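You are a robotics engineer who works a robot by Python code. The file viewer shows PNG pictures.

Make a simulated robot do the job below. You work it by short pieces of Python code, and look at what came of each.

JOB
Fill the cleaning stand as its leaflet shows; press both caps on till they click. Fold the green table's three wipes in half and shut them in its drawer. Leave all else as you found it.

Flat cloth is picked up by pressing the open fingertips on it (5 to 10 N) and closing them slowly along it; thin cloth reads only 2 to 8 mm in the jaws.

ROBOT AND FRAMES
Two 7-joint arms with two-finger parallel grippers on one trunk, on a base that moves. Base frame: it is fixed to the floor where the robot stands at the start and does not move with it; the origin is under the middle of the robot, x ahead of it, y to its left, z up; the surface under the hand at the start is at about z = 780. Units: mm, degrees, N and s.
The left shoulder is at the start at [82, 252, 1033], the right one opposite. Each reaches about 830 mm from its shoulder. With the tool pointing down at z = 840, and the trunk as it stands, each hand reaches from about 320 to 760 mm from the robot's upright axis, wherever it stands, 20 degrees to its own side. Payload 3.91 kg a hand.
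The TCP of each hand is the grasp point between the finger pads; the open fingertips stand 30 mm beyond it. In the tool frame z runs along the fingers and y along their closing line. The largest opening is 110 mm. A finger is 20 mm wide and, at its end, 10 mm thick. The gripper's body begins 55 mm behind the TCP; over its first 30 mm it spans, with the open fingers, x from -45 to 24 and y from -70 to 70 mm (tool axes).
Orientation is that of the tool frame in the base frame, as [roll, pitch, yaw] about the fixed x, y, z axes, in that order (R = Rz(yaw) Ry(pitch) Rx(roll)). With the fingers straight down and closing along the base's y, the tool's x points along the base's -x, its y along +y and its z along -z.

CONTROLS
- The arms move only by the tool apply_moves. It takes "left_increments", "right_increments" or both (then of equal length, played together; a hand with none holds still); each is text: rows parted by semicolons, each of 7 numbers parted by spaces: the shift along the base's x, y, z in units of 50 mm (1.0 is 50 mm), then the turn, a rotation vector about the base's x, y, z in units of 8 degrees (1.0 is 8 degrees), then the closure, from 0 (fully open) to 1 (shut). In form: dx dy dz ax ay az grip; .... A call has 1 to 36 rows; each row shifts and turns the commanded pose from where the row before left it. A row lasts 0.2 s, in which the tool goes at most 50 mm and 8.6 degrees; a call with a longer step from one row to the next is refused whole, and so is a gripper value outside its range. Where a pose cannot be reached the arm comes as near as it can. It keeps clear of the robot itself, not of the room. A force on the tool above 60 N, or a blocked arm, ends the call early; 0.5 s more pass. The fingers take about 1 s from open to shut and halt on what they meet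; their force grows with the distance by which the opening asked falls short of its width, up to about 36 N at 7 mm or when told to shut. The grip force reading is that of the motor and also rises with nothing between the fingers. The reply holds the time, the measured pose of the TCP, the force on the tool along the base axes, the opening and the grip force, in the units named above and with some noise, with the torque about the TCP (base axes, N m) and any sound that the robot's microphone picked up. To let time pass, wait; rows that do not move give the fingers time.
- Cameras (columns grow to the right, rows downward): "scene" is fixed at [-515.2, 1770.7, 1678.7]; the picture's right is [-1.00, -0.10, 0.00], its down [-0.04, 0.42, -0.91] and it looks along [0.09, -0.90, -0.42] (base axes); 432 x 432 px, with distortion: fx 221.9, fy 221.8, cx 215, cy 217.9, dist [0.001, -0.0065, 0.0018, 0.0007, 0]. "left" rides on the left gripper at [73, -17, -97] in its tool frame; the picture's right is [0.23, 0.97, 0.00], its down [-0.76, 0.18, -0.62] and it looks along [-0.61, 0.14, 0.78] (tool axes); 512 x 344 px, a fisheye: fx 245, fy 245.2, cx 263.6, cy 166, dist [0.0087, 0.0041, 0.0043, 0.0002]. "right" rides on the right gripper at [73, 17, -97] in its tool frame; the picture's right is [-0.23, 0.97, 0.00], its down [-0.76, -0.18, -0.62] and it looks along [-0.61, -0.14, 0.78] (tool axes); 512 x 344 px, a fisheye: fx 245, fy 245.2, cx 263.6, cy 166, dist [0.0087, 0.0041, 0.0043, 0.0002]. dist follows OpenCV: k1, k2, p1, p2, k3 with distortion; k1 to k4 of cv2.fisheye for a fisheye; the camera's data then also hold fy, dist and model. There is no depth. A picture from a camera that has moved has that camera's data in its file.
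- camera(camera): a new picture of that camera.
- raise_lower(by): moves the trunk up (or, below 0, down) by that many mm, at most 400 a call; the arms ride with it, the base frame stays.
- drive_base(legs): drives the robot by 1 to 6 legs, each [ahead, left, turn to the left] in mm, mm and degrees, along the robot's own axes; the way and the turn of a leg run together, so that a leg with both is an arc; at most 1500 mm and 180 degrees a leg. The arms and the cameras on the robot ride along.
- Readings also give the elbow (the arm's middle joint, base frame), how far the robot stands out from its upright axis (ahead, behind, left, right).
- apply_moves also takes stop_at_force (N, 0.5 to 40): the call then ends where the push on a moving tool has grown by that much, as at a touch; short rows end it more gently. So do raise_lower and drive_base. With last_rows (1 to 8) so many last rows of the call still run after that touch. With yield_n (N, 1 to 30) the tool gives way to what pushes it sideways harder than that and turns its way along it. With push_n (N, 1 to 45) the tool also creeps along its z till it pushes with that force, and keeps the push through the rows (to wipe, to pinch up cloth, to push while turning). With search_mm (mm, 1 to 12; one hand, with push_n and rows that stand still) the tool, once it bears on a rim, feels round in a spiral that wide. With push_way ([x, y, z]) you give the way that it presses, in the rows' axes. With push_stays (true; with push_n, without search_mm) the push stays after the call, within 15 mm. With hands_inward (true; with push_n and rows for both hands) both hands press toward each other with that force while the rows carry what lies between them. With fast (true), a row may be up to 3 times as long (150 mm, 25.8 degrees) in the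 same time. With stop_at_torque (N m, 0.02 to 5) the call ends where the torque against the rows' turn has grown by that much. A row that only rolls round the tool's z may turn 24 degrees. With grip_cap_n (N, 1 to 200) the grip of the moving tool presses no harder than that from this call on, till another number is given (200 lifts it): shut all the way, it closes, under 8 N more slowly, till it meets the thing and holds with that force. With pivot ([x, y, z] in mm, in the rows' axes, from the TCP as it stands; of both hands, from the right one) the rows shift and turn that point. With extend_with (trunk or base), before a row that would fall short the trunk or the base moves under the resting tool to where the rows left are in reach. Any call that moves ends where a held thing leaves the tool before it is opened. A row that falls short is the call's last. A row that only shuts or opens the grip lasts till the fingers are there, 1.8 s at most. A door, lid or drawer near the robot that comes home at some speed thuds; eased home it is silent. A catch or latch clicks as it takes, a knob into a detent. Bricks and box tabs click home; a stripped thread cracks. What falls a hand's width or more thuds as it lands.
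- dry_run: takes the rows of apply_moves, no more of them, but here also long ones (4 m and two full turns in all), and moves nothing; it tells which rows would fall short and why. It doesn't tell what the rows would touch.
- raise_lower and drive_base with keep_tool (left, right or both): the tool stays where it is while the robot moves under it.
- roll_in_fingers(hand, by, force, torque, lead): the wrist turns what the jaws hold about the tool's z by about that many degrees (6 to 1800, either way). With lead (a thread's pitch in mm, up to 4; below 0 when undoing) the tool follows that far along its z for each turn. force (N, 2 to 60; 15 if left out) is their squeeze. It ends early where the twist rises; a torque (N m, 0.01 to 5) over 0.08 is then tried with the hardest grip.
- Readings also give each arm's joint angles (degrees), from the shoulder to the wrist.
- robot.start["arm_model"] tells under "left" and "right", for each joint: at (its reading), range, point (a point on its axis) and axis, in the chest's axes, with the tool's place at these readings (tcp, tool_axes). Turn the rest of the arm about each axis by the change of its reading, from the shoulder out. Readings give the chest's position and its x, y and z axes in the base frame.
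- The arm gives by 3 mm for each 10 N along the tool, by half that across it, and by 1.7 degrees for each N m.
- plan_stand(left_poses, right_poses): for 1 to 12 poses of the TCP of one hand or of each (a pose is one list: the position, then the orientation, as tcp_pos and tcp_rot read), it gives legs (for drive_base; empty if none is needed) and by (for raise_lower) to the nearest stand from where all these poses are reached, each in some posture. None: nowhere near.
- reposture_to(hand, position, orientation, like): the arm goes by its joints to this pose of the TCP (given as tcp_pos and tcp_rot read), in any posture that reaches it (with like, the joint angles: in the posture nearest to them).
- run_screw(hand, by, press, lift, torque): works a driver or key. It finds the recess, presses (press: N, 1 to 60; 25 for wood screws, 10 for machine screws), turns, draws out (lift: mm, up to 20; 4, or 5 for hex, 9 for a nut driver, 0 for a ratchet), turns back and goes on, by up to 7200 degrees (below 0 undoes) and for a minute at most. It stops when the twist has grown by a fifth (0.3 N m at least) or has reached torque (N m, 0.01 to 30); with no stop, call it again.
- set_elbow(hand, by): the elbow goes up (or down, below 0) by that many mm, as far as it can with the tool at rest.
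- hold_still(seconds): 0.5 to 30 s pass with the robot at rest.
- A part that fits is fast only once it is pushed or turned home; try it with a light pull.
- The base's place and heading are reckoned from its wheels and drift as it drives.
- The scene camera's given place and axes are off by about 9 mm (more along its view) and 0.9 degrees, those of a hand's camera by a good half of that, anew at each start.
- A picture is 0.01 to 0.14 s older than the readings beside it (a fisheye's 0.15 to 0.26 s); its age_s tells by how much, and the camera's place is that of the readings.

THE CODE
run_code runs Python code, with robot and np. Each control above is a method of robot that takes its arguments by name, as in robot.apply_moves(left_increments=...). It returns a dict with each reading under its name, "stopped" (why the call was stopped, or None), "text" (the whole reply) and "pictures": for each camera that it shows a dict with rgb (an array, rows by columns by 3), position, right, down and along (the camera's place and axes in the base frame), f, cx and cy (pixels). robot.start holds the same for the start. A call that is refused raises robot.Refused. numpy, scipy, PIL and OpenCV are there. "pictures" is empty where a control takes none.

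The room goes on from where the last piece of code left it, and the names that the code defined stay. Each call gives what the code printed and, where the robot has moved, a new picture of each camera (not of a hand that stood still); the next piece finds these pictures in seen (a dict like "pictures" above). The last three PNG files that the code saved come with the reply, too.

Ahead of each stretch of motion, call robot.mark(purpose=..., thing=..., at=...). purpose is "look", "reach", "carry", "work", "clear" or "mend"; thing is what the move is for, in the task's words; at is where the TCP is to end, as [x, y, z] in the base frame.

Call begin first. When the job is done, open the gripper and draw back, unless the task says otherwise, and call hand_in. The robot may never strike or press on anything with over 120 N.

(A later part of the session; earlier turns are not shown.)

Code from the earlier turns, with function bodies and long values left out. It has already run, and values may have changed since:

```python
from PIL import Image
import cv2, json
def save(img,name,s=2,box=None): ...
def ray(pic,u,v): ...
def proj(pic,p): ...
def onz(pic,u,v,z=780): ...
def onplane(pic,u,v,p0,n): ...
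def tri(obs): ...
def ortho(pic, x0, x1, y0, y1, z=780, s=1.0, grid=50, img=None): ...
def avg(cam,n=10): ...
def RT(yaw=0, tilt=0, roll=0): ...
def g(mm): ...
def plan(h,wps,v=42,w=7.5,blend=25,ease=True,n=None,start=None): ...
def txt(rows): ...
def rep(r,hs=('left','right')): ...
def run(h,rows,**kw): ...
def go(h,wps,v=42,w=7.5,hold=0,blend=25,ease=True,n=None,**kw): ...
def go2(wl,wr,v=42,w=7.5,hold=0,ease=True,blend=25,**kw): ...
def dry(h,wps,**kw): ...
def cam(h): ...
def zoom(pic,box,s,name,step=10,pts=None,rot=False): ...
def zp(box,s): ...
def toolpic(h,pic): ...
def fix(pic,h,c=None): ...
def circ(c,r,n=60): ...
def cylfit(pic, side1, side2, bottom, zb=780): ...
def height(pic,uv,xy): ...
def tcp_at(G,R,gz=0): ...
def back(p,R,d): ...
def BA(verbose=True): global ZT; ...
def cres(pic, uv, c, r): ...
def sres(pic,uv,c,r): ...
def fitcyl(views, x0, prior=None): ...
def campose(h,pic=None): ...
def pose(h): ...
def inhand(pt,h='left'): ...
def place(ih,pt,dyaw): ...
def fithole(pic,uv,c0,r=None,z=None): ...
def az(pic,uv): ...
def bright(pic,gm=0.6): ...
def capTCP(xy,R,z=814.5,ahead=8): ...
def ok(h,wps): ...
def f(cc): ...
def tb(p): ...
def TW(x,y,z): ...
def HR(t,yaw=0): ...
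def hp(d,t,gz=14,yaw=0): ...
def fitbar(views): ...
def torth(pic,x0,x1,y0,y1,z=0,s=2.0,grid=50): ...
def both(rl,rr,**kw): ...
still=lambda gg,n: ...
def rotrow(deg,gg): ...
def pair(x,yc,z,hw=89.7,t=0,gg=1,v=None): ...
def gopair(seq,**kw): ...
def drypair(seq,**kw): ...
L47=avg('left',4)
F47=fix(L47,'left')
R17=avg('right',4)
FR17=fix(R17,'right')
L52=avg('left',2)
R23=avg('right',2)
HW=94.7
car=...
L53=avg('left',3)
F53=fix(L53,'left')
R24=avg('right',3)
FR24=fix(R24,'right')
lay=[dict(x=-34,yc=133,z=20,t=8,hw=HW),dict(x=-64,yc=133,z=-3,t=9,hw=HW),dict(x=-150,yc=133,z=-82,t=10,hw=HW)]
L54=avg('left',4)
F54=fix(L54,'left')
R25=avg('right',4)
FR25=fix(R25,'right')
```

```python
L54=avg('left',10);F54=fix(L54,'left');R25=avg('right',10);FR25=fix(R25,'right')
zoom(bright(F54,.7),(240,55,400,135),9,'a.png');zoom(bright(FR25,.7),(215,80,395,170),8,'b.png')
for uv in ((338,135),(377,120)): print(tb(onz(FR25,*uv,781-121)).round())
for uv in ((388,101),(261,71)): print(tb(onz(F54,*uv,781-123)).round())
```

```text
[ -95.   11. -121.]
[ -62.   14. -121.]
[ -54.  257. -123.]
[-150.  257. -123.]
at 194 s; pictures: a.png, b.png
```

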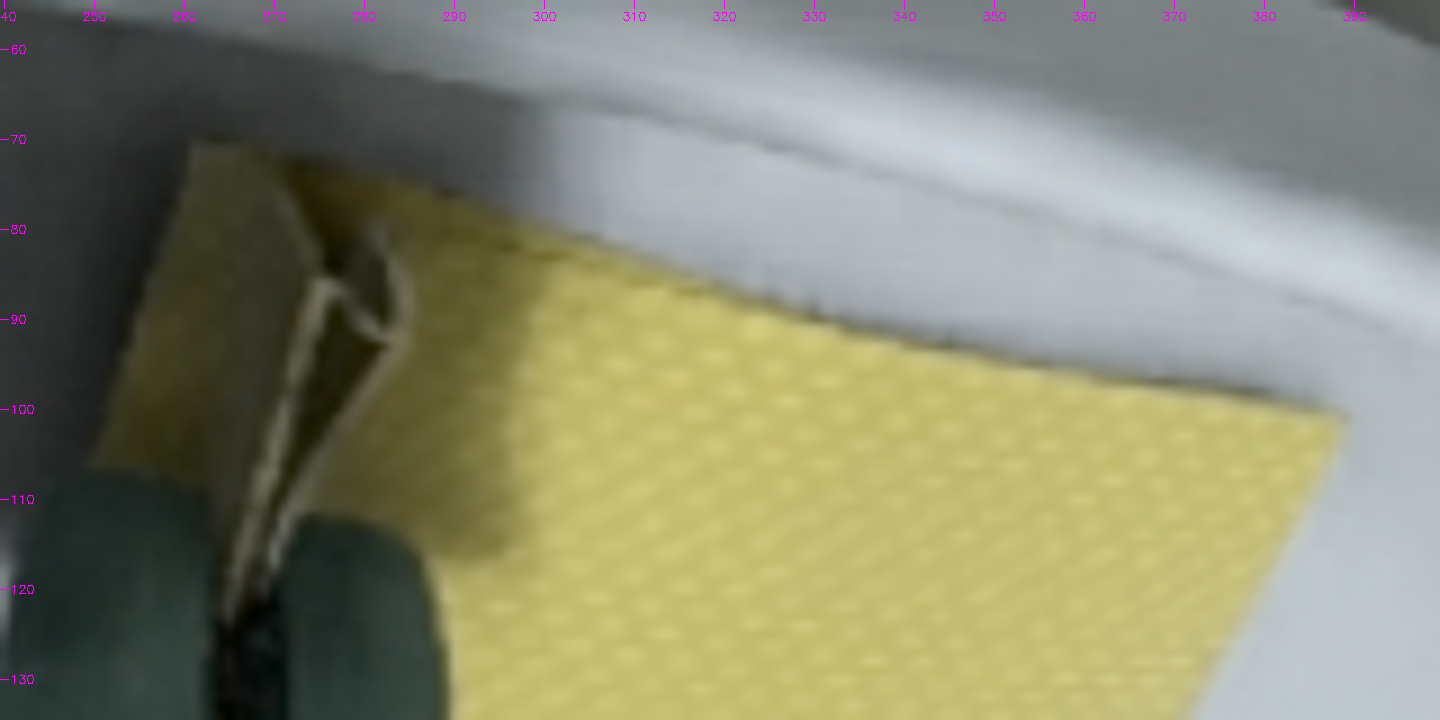

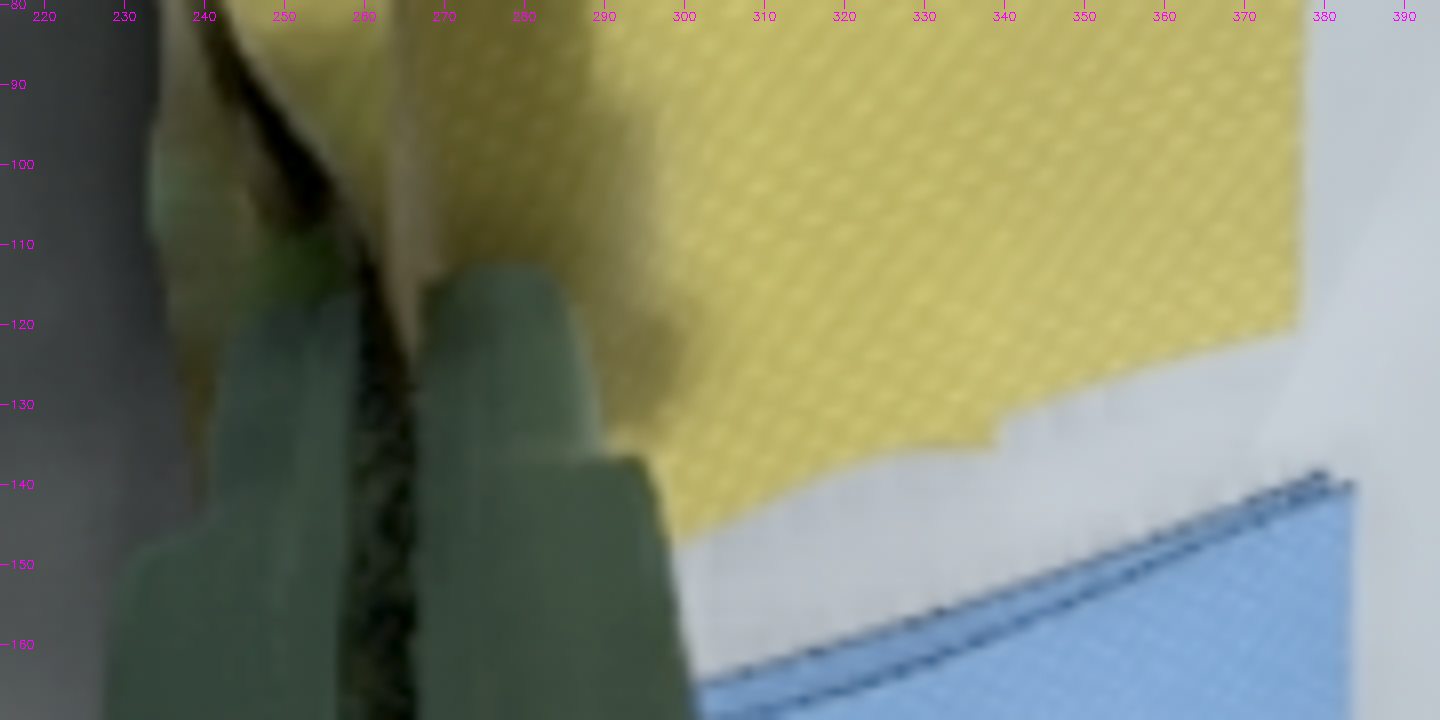

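```python
robot.mark(purpose='work',thing='yellow wipe',at=list(TW(-160,228,-60).round()))
r=gopair([dict(x=-153,yc=133,z=-68,t=10,hw=HW),dict(x=-162,yc=133,z=-60,t=10,hw=HW)],v=6,hold=2)
L55=avg('left',8);F55=fix(L55,'left');R26=avg('right',8);FR26=fix(R26,'right')
zoom(bright(F55,.7),(220,35,400,135),8,'a.png');zoom(bright(FR26,.7),(200,40,395,170),7,'b.png')
```

```text
t=195.6 stopped: None | left joints allow a turn about the tool's z of: [220.0, -170.0] right joints allow a turn about the tool's z of: [190.0, -210.0]
  left [112.0, 584.8, 720.3] [170.1, 0.4, 95.2] F [0.9, -1.0, 0.7] M [-0.08, 0.16, -0.01] gap 2.8 gf 32.5 elb [148.2, 880.9, 947.1] J [110.1, 18.0, -103.8, 128.9, 59.1, -88.3, 24.1]
  right [128.5, 393.7, 722.8] [169.9, -0.2, 95.3] F [-0.9, 1.7, -0.6] M [-0.01, -0.08, -0.01] gap 2.8 gf 36.1 elb [148.1, 86.9, 940.0] J [104.1, 44.3, -99.8, 142.0, -127.5, 88.5, 9.9]
at 196 s; pictures: scene, right, left, a.png, b.png
```

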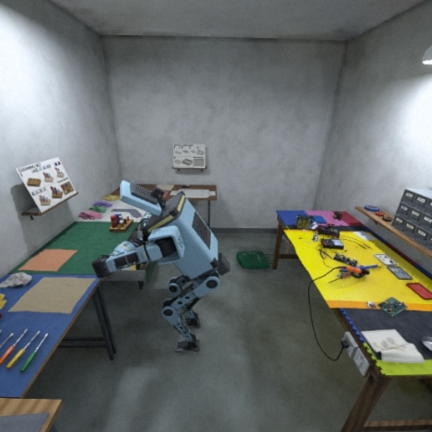

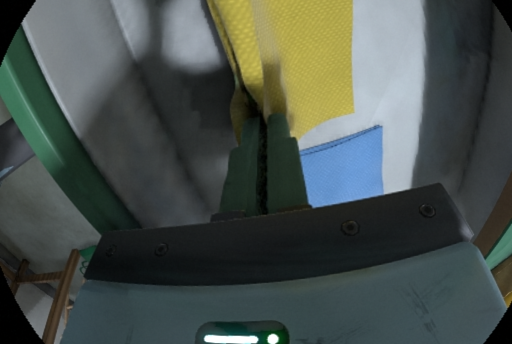

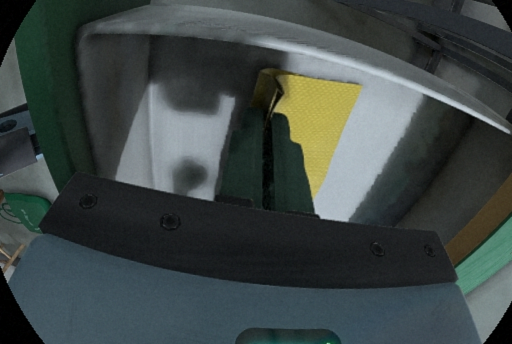

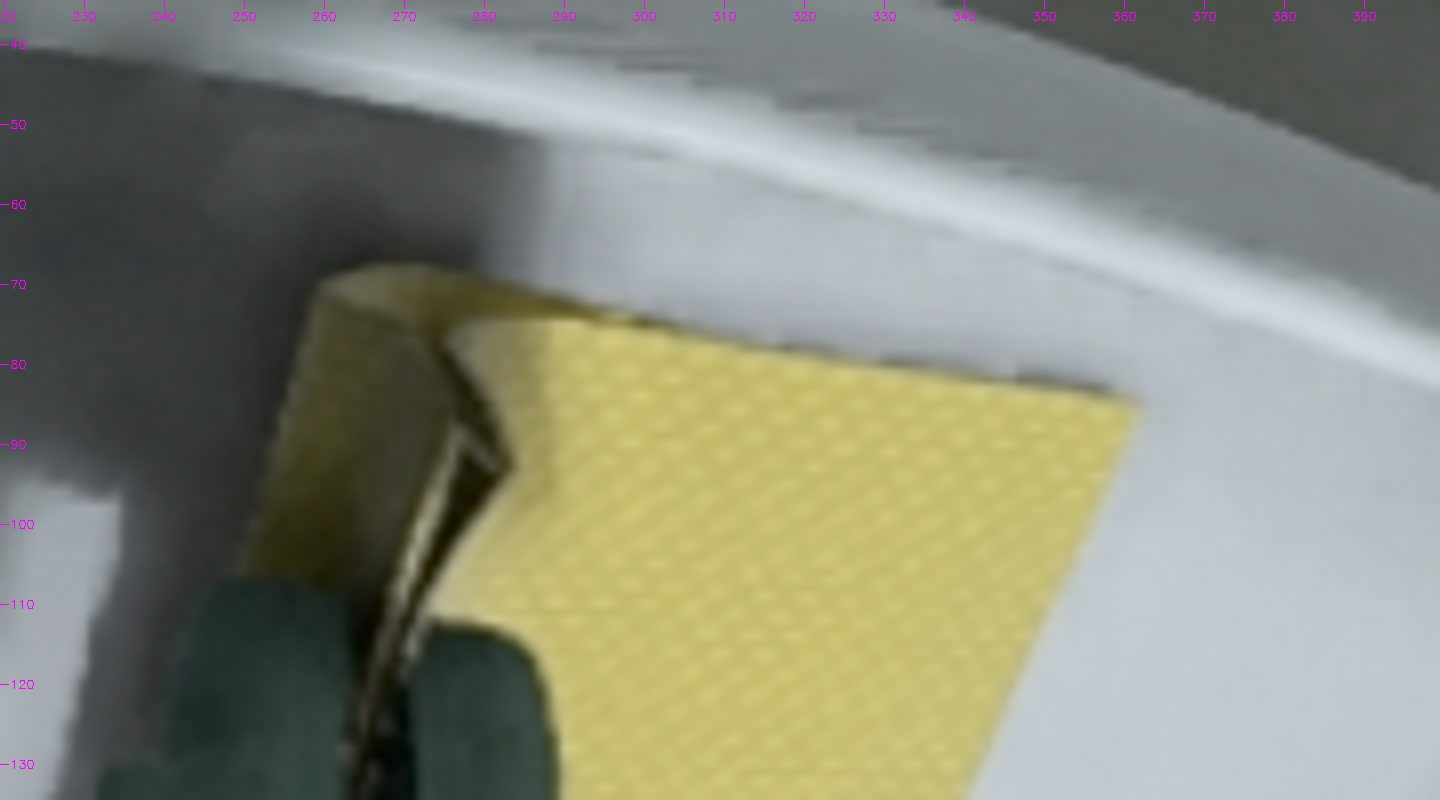

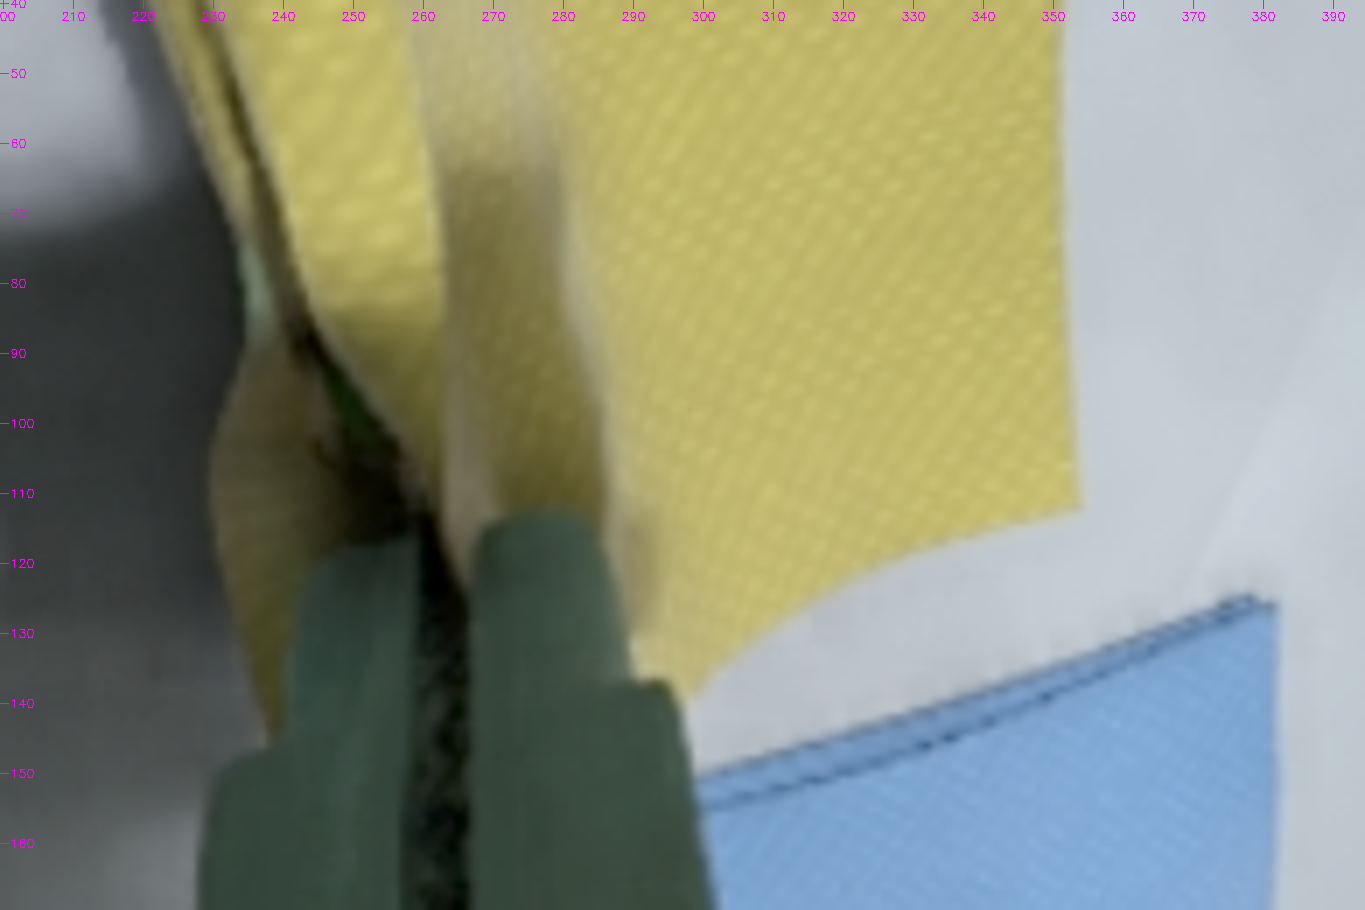

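```python
Fa=fix(R23,'right');Fb=fix(L52,'left')
print('tent R',[tb(onz(Fa,*uv,783)).round() for uv in ((190,147),(363,113))],'L',[tb(onz(Fb,*uv,781)).round() for uv in ((154.5,41),(373,90))])
HW=91.5
r=gopair([dict(x=-162,yc=133,z=-60,t=10,hw=HW)],v=6,hold=2)
L56=avg('left',8);F56=fix(L56,'left');R27=avg('right',8);FR27=fix(R27,'right')
zoom(bright(F56,.7),(220,35,400,135),8,'a.png');zoom(bright(FR27,.7),(190,0,395,170),6,'b.png')
```

```text
tent R [array([ 63., 113.,   2.]), array([215., 113.,   2.])] L [array([ 54., 358.,   0.]), array([223., 359.,   0.])]
t=196.5 stopped: None | left joints allow a turn about the tool's z of: [220.0, -170.0] right joints allow a turn about the tool's z of: [180.0, -210.0]
  left [111.1, 581.3, 721.1] [170.1, -0.2, 95.3] F [0.7, 0.4, 0.5] M [-0.05, 0.15, 0.0] gap 2.8 gf 32.4 elb [150.2, 876.2, 947.1] J [110.1, 17.0, -103.6, 128.3, 59.7, -89.0, 24.4]
  right [128.5, 396.8, 723.7] [170.5, 0.3, 95.3] F [-0.5, 0.1, -0.2] M [-0.01, -0.03, 0.0] gap 2.8 gf 36.0 elb [150.9, 92.1, 938.9] J [104.3, 43.3, -99.5, 141.4, -126.2, 89.2, 10.1]
at 197 s; pictures: scene, right, left, a.png, b.png
```

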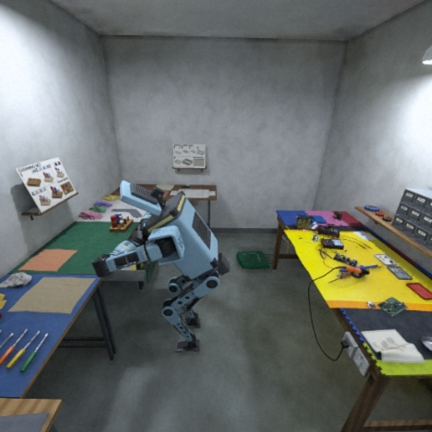

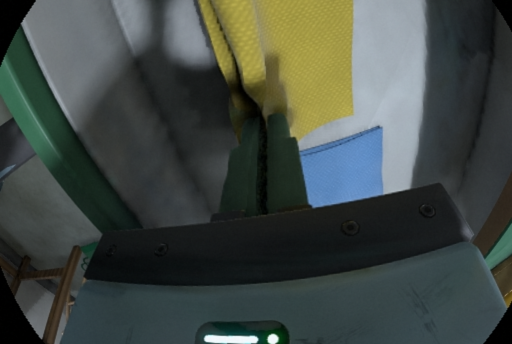

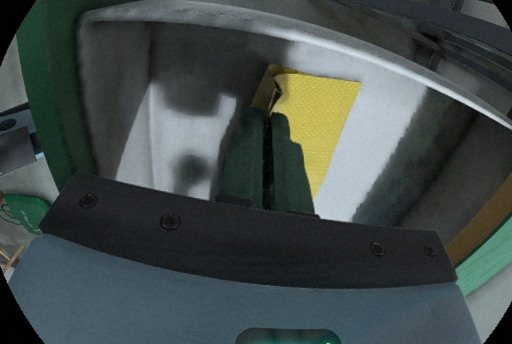

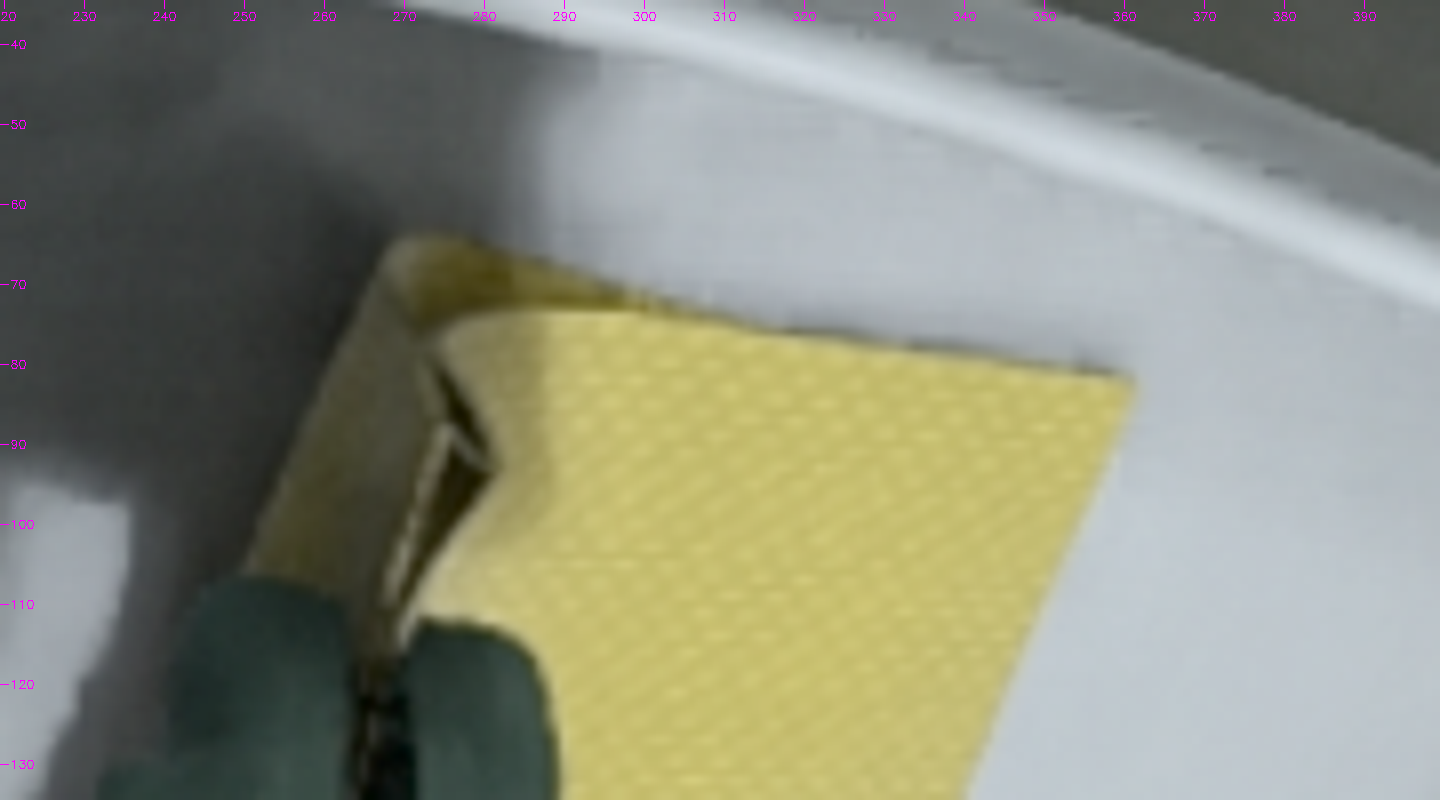

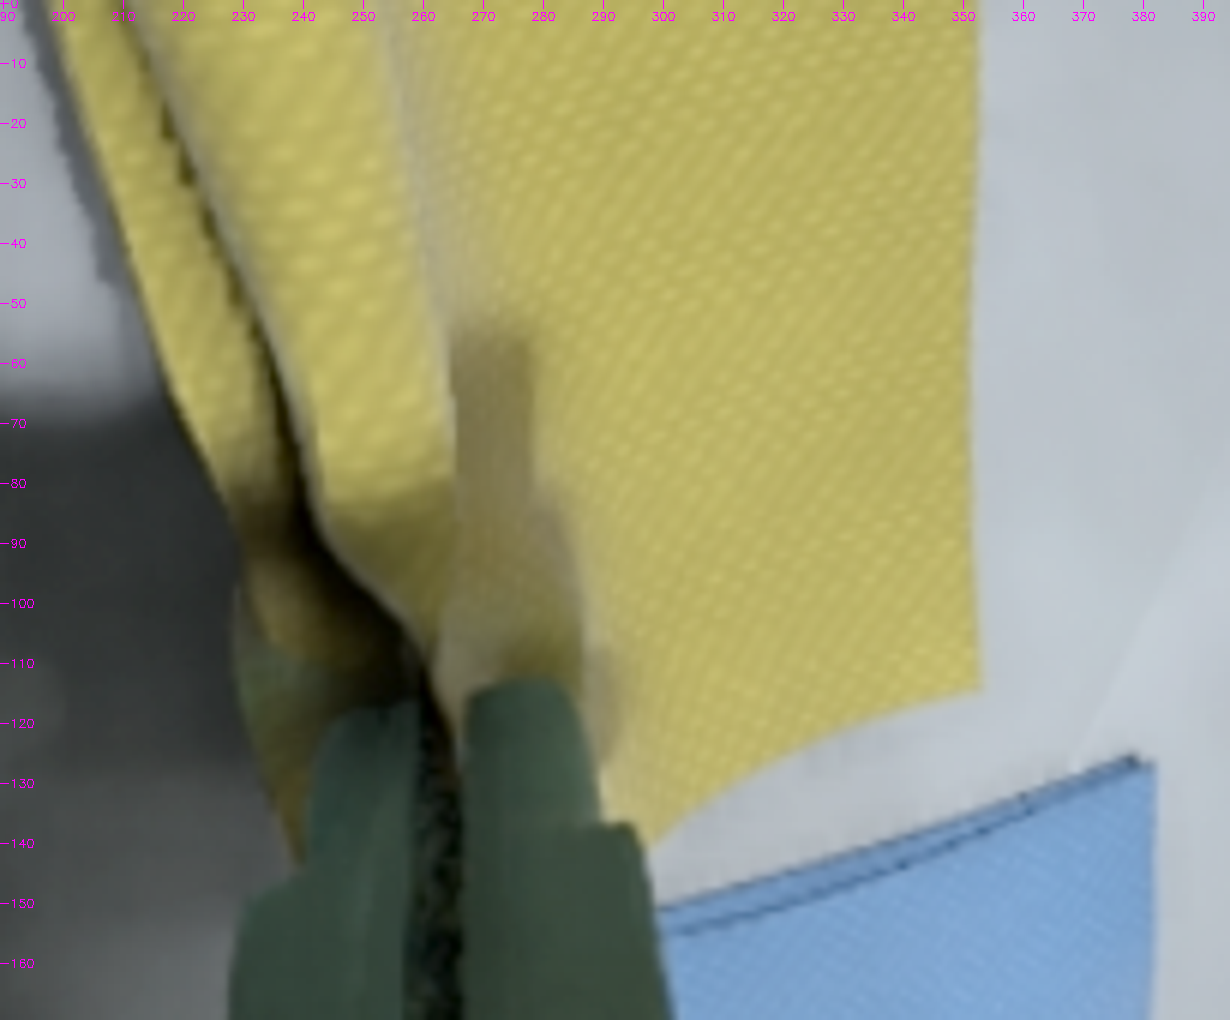

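```python
def enh(pic,box,s,sig=1.5,lo=2,hi=98):
    im=pic['rgb'].astype(np.float32).sum(2); m=(pic['rgb'][...,0].astype(int)-pic['rgb'][...,2]>45).astype(np.float32)
    m=cv2.erode(m,np.ones((3,3)))
    b_=cv2.GaussianBlur(im*m,(0,0),sig)/np.maximum(cv2.GaussianBlur(m,(0,0),sig),1e-3)
    sub=b_[box[1]:box[3],box[0]:box[2]];ms=m[box[1]:box[3],box[0]:box[2]]>0
    l,h=np.percentile(sub[ms],[lo,hi]); o=np.clip((b_-l)/(h-l),0,1)*m
    q=dict(pic);q['rgb']=cv2.applyColorMap((o*255).astype(np.uint8),cv2.COLORMAP_TURBO)[...,::-1].copy(); return zoom(q,box,s,None)
R27=avg('right',20);L56=avg('left',20)
Image.fromarray(np.hstack([enh(R25,(280,0,390,150),5,lo=12),enh(R27,(280,0,390,150),5,lo=12)])).save('a.png')
Image.fromarray(np.hstack([enh(L54,(290,70,400,220),5,lo=12),enh(L56,(290,70,400,220),5,lo=12)])).save('b.png')
```

```text
at 197 s; pictures: a.png, b.png
```

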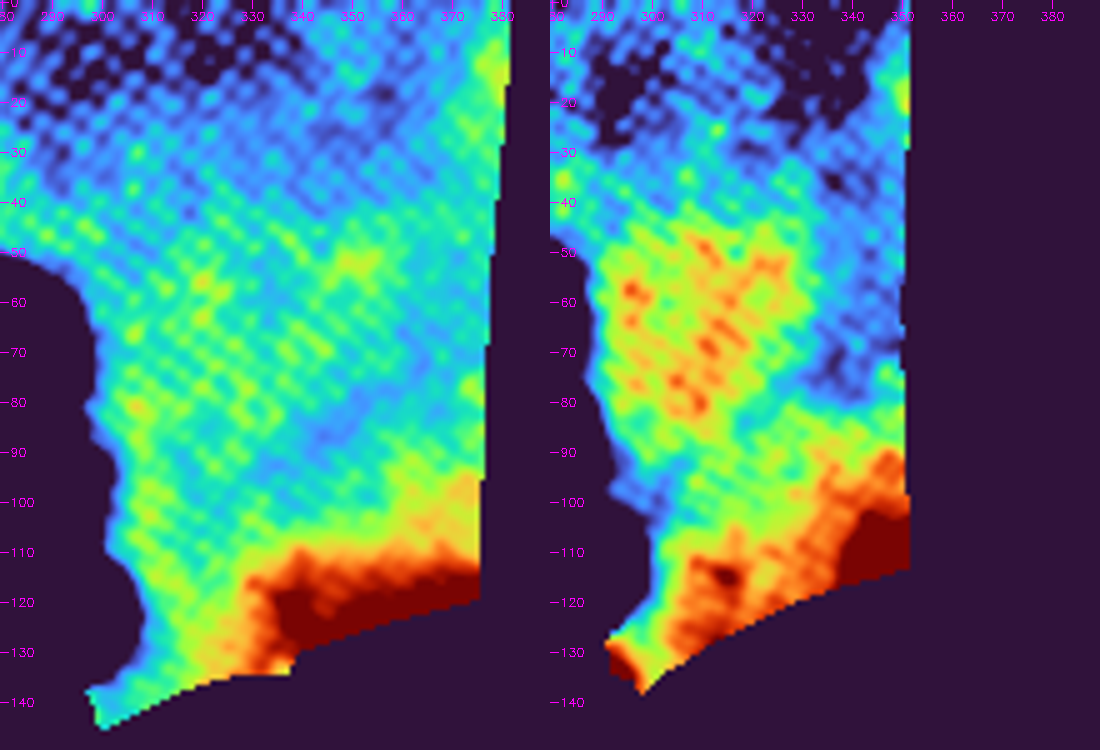

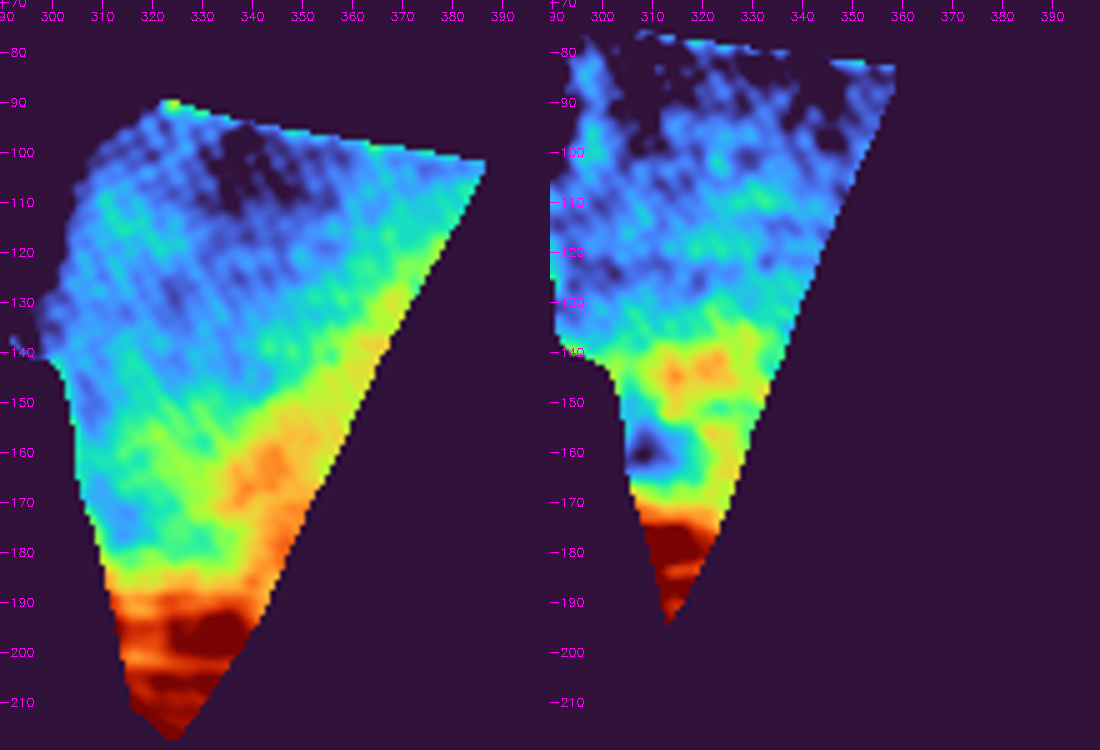

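```python
def plumb(h,raw,y0,y1):
    p,R=campose(h,raw); tip=tb(p+R.apply([0,0,30]))
    pts=[TW(tip[0]+dx,y,tip[2]-dz) for dx in (0,) for y in np.arange(y0,y1,4) for dz in (0,100)]+[TW(tip[0],y,tip[2]-dz) for y in (y0,y1) for dz in np.arange(0,100,4)]
    return pts
im=[zoom(bright(FR24,.7),(190,0,320,170),5,None,pts=plumb('right',R24,11,255)),zoom(bright(FR17,.7),(190,0,320,170),5,None,pts=plumb('right',R17,-260,-14))]
Image.fromarray(np.hstack(im)).save('a.png')
im=[zoom(bright(F53,.7),(200,20,320,170),5,None,pts=plumb('left',L53,11,256)),zoom(bright(F47,.7),(200,20,320,170),5,None,pts=plumb('left',L47,-260,-14))]
Image.fromarray(np.hstack(im)).save('b.png')
```

```text
at 197 s; pictures: a.png, b.png
```

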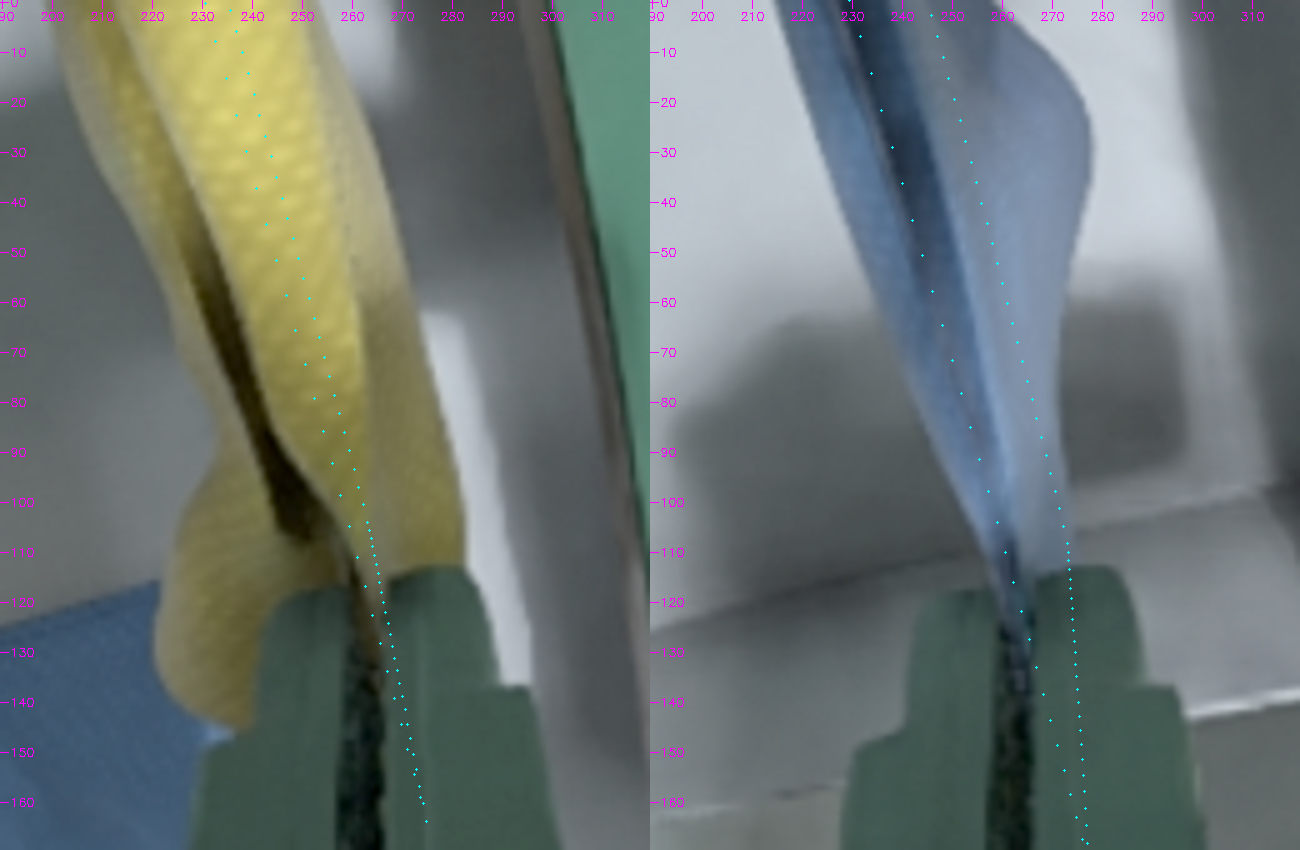

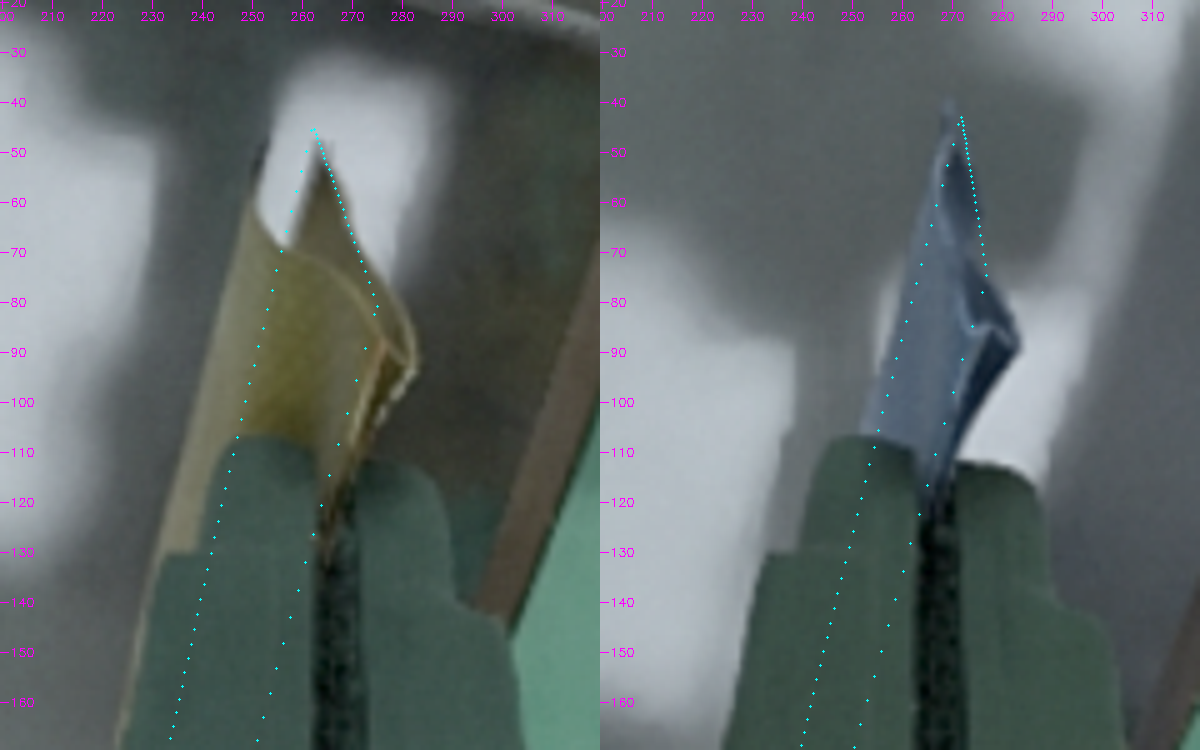

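```python
robot.mark(purpose='mend',thing='yellow wipe',at=list(TW(-165,226,-85).round()))
HW=93
r=gopair([dict(x=-166,yc=133,z=-70,t=2,hw=HW),dict(x=-166,yc=133,z=-85,t=0,hw=HW)],v=8)
r=both(still(g(15),2),still(g(15),2))
L57=avg('left',6);R28=avg('right',6)
zoom(bright(L57,.7),(220,35,400,175),7,'a.png');zoom(bright(R28,.7),(190,0,395,170),6,'b.png')
print(tb(pose('left')[0]),tb(pose('right')[0]))
```

```text
t=197.8 stopped: None | left joints allow a turn about the tool's z of: [200.0, -170.0] right joints allow a turn about the tool's z of: [190.0, -200.0]
  left [107.9, 582.2, 695.2] [179.9, -0.1, 95.2] F [0.2, 0.2, 0.4] M [-0.03, 0.02, 0.01] gap 2.8 gf 32.4 elb [141.9, 885.1, 932.8] J [107.2, 18.8, -103.4, 122.4, 66.4, -83.4, 16.9]
  right [124.9, 395.5, 698.1] [-180.0, -0.1, 95.2] F [-0.8, 0.2, 0.3] M [-0.01, -0.13, 0.01] gap 2.8 gf 36.3 elb [146.0, 89.9, 931.0] J [101.9, 43.6, -99.0, 134.8, -118.5, 84.6, 3.8]
t=198.6 stopped: None | left joints allow a turn about the tool's z of: [200.0, -170.0] right joints allow a turn about the tool's z of: [190.0, -200.0]
  left [107.9, 582.3, 695.3] [179.9, -0.1, 95.2] F [0.2, 0.3, 0.3] M [-0.04, 0.03, 0.02] gap 14.8 gf 0.1 elb [141.9, 885.1, 932.8] J [107.2, 18.8, -103.4, 122.4, 66.4, -83.4, 16.9]
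  right [124.8, 395.5, 698.2] [-180.0, -0.1, 95.2] F [-0.8, 0.1, 0.2] M [-0.01, -0.12, 0.01] gap 14.8 gf 0.0 elb [146.0, 89.9, 931.0] J [101.9, 43.6, -99.0, 134.8, -118.5, 84.6, 3.8]
[-164.76064045  226.12854586  -85.77508496] [-166.90828554   40.26148412  -83.24179268]
at 199 s; pictures: scene, right, left, a.png, b.png
```

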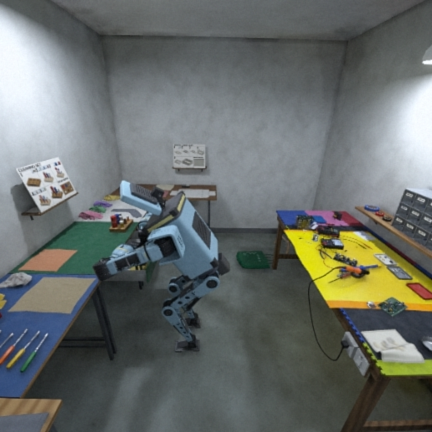

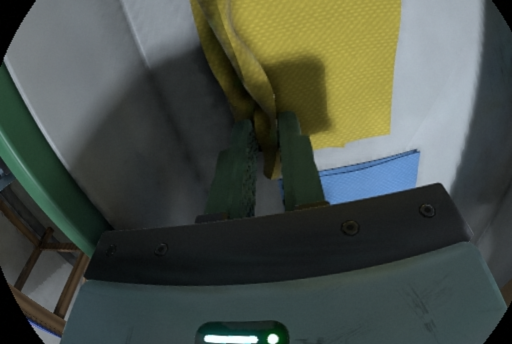

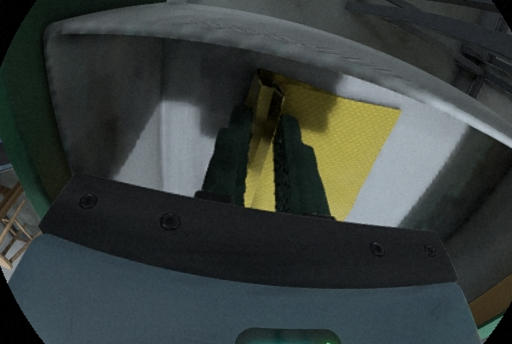

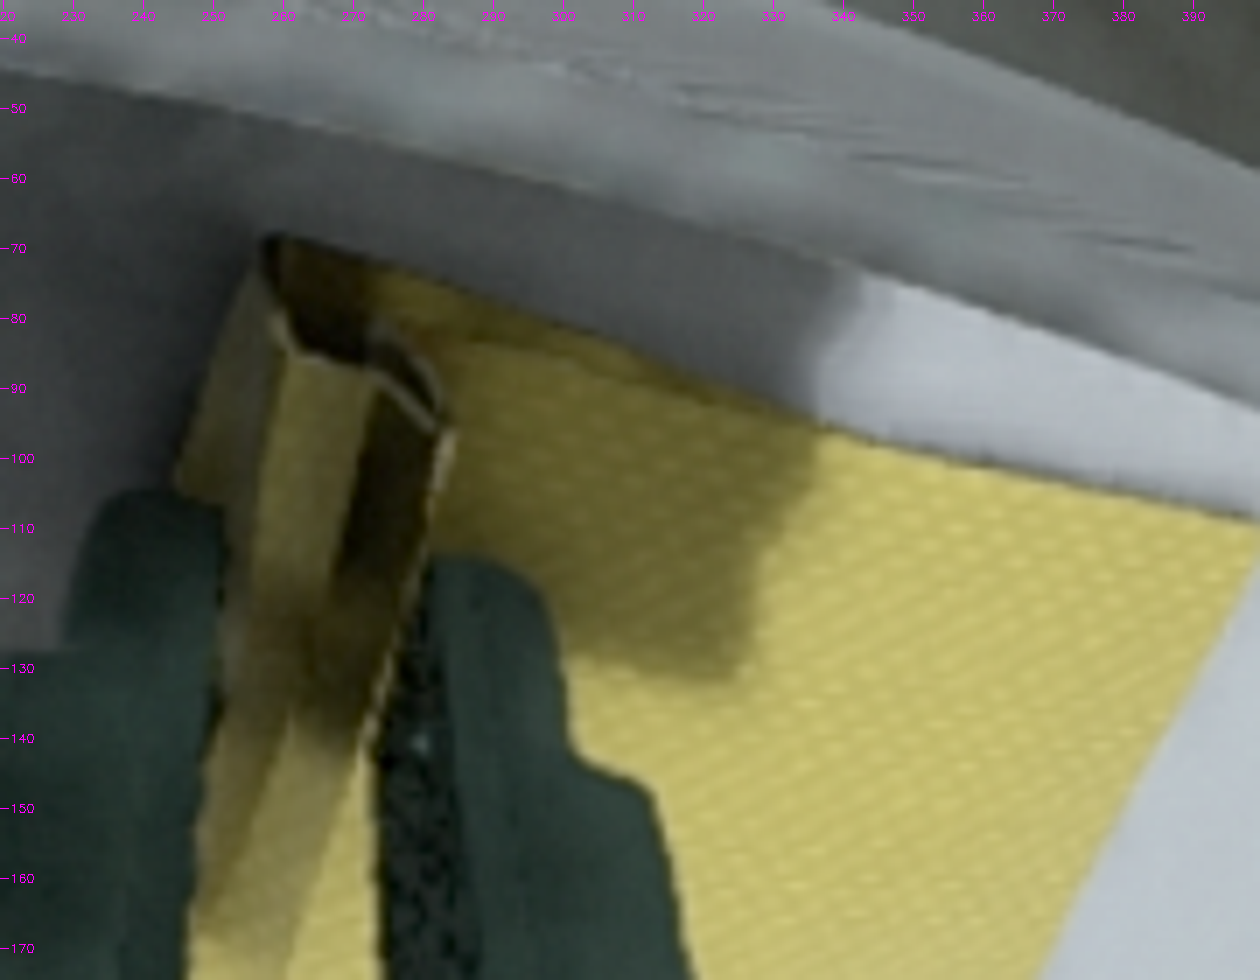

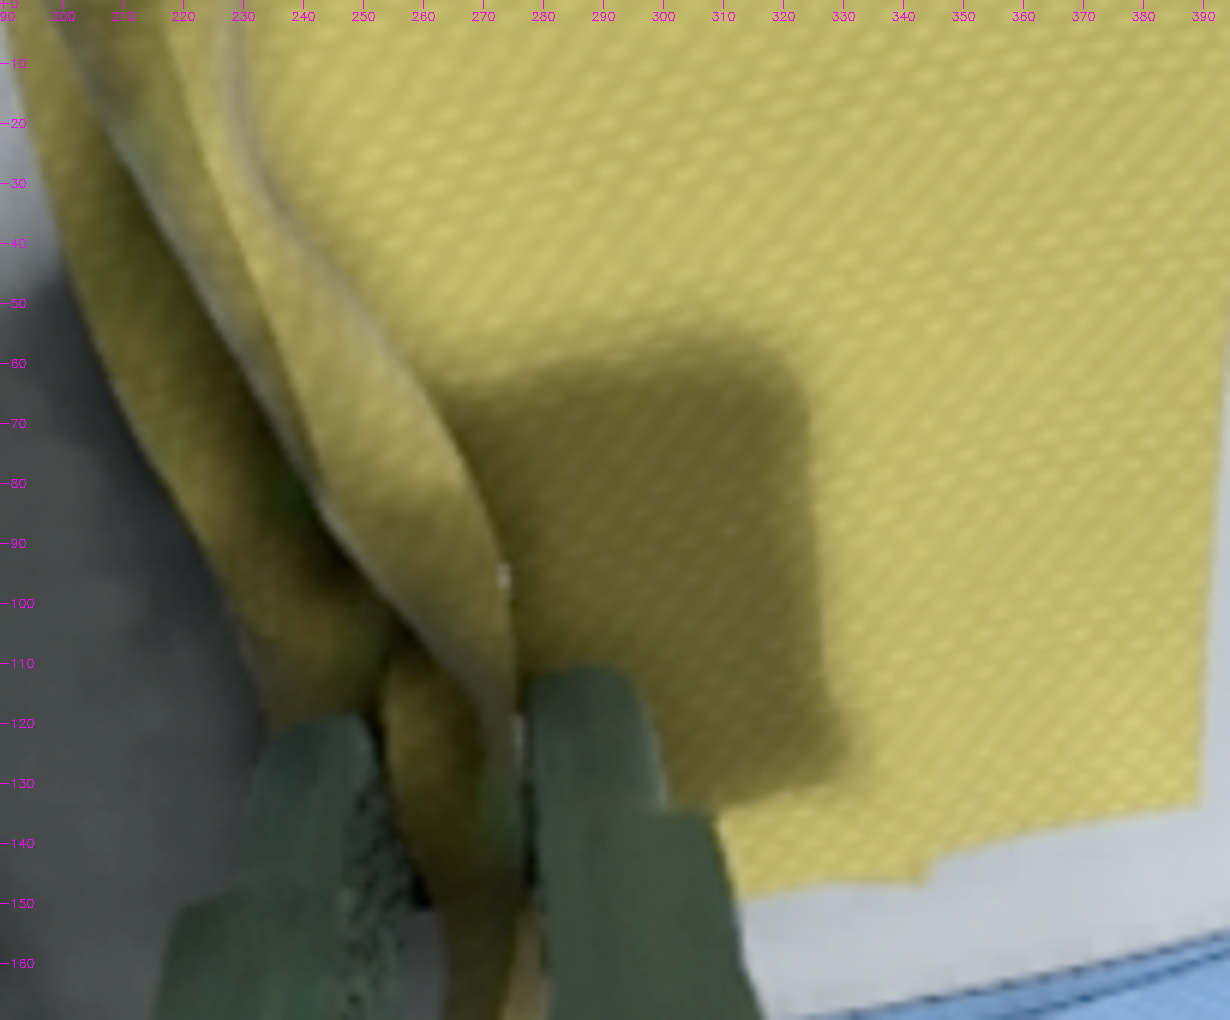

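```python
r=both([[0,0,4/50,0,0,0,g(15)],[0,0,0,0,0,0,1],[0,0,0,0,0,0,1]],[[0,0,4/50,0,0,0,g(15)],[0,0,0,0,0,0,1],[0,0,0,0,0,0,1]])
if r['left_finger_gap']>1.5 and r['right_finger_gap']>1.5:
    r=gopair([dict(x=-110,yc=133,z=-20,t=0,hw=HW),dict(x=-40,yc=133,z=45,t=5,hw=HW)],v=16,hold=2)
L58=avg('left',6);R29=avg('right',6);F58=fix(L58,'left');FR29=fix(R29,'right')
Image.fromarray(np.hstack([zoom(bright(FR29,.7),(190,0,320,170),5,None,pts=plumb('right',R29,11,255)),zoom(bright(F58,.7),(200,0,330,170),5,None,pts=plumb('left',L58,11,256))])).save('a.png')
```

```text
t=199.9 stopped: None | left joints allow a turn about the tool's z of: [200.0, -170.0] right joints allow a turn about the tool's z of: [190.0, -190.0]
  left [107.9, 582.2, 699.3] [179.9, -0.1, 95.2] F [0.1, 0.4, 0.3] M [-0.06, 0.0, 0.0] gap 2.8 gf 36.1 elb [143.3, 885.1, 935.0] J [107.6, 18.8, -103.0, 122.8, 66.8, -83.7, 17.0]
  right [124.4, 395.4, 702.6] [-180.0, -0.1, 95.2] F [-0.4, 0.1, 0.2] M [0.0, -0.06, 0.0] gap 2.8 gf 35.9 elb [147.0, 90.0, 933.0] J [102.3, 43.7, -98.6, 135.2, -117.8, 84.9, 4.0]
t=203.0 stopped: None | left joints allow a turn about the tool's z of: [170.0, -180.0] right joints allow a turn about the tool's z of: [180.0, -160.0]
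  left [232.7, 593.5, 825.9] [175.3, 0.4, 95.3] F [0.2, 0.3, 0.4] M [-0.05, 0.05, -0.01] gap 2.8 gf 36.1 elb [155.1, 896.2, 1018.0] J [121.5, 20.6, -90.2, 109.7, 82.8, -89.3, -0.8]
  right [250.4, 406.7, 828.2] [175.4, 0.0, 95.0] F [-0.4, 0.1, -0.3] M [0.0, -0.02, 0.0] gap 2.8 gf 35.9 elb [173.1, 102.8, 1007.2] J [118.3, 41.4, -86.1, 120.4, -98.1, 91.3, -11.2]
at 204 s; pictures: scene, right, left, a.png
```

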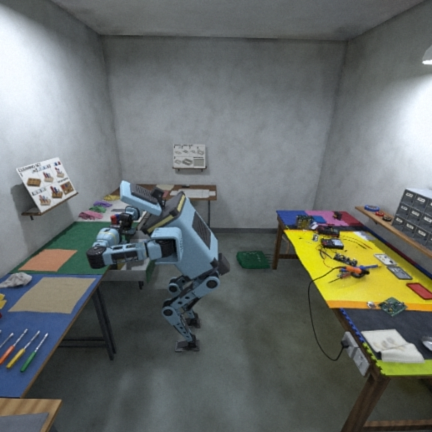

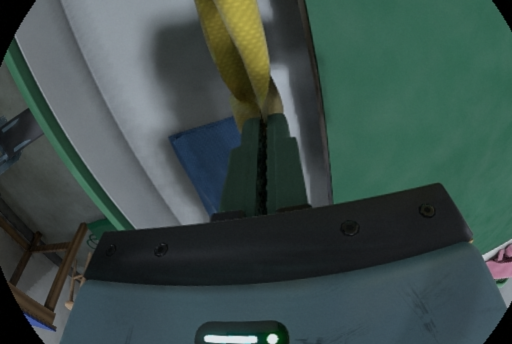

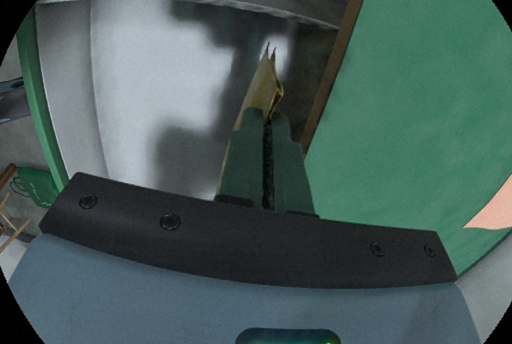

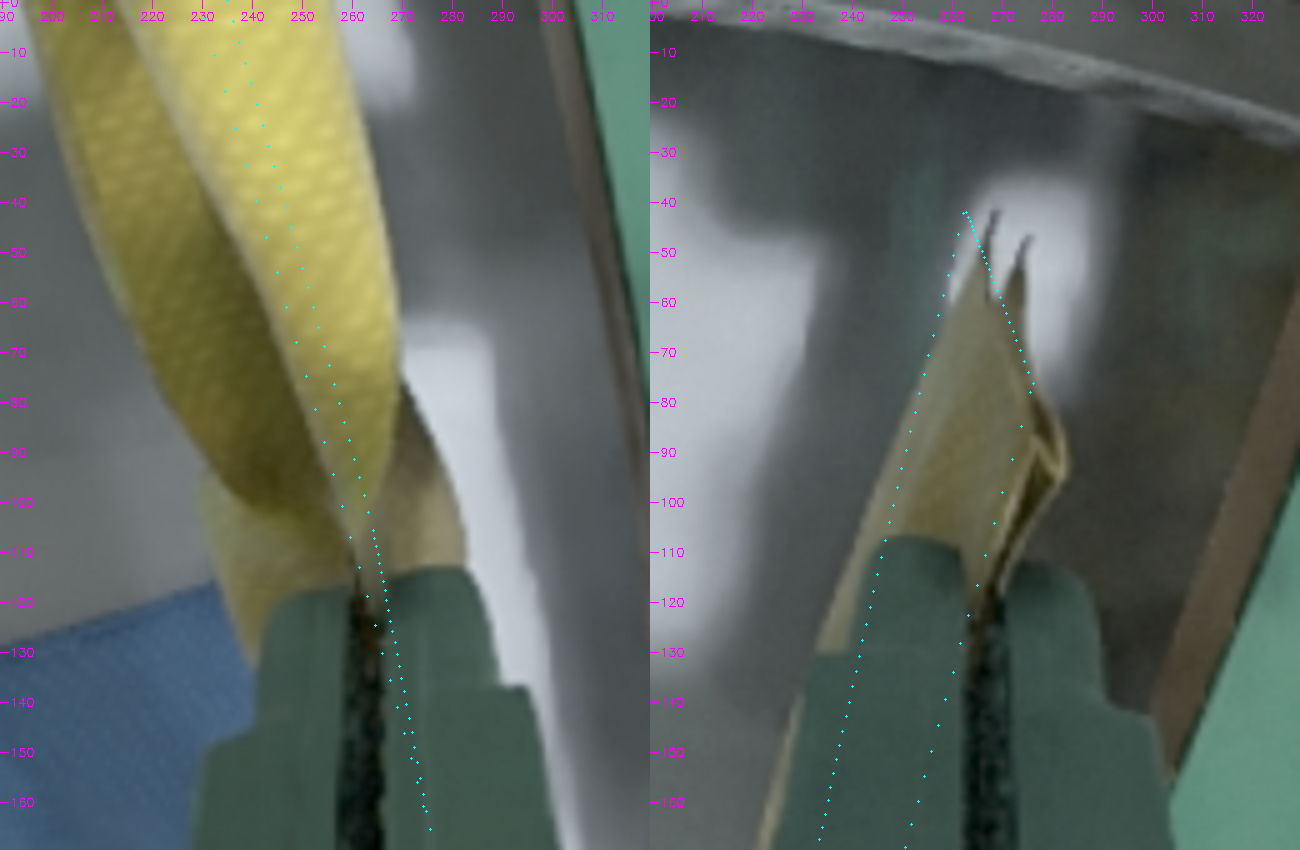

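```python
robot.mark(purpose='carry',thing='yellow wipe',at=list(TW(-138,226,-83).round()))
lay=[dict(x=-36,yc=133,z=14,t=8,hw=HW),dict(x=-56,yc=133,z=-6,t=14,hw=HW),dict(x=-139,yc=133,z=-83,t=19,hw=HW)]
assert drypair(lay)
r=gopair(lay,v=12,hold=2)
L59=avg('left',8);F59=fix(L59,'left');R30=avg('right',8);FR30=fix(R30,'right')
zoom(bright(F59,.7),(220,45,420,145),7,'a.png');zoom(bright(FR30,.7),(190,0,410,170),6,'b.png')
```

```text
6 every row is in reach
t=207.3 stopped: None | left joints allow a turn about the tool's z of: [180.0, -180.0] right joints allow a turn about the tool's z of: [200.0, -220.0]
  left [134.9, 584.8, 698.0] [161.3, 0.0, 95.3] F [1.0, 0.3, 1.2] M [-0.05, 0.23, 0.0] gap 2.8 gf 35.7 elb [148.2, 873.0, 938.9] J [108.9, 16.4, -108.7, 126.4, 47.5, -89.0, 26.0]
  right [150.5, 397.9, 700.8] [160.9, 0.3, 95.2] F [-0.4, 1.0, 0.1] M [-0.11, -0.01, -0.03] gap 2.8 gf 36.4 elb [147.0, 94.1, 925.8] J [101.4, 42.8, -103.9, 139.6, -141.8, 88.6, 11.5]
at 207 s; pictures: scene, right, left, a.png, b.png
```

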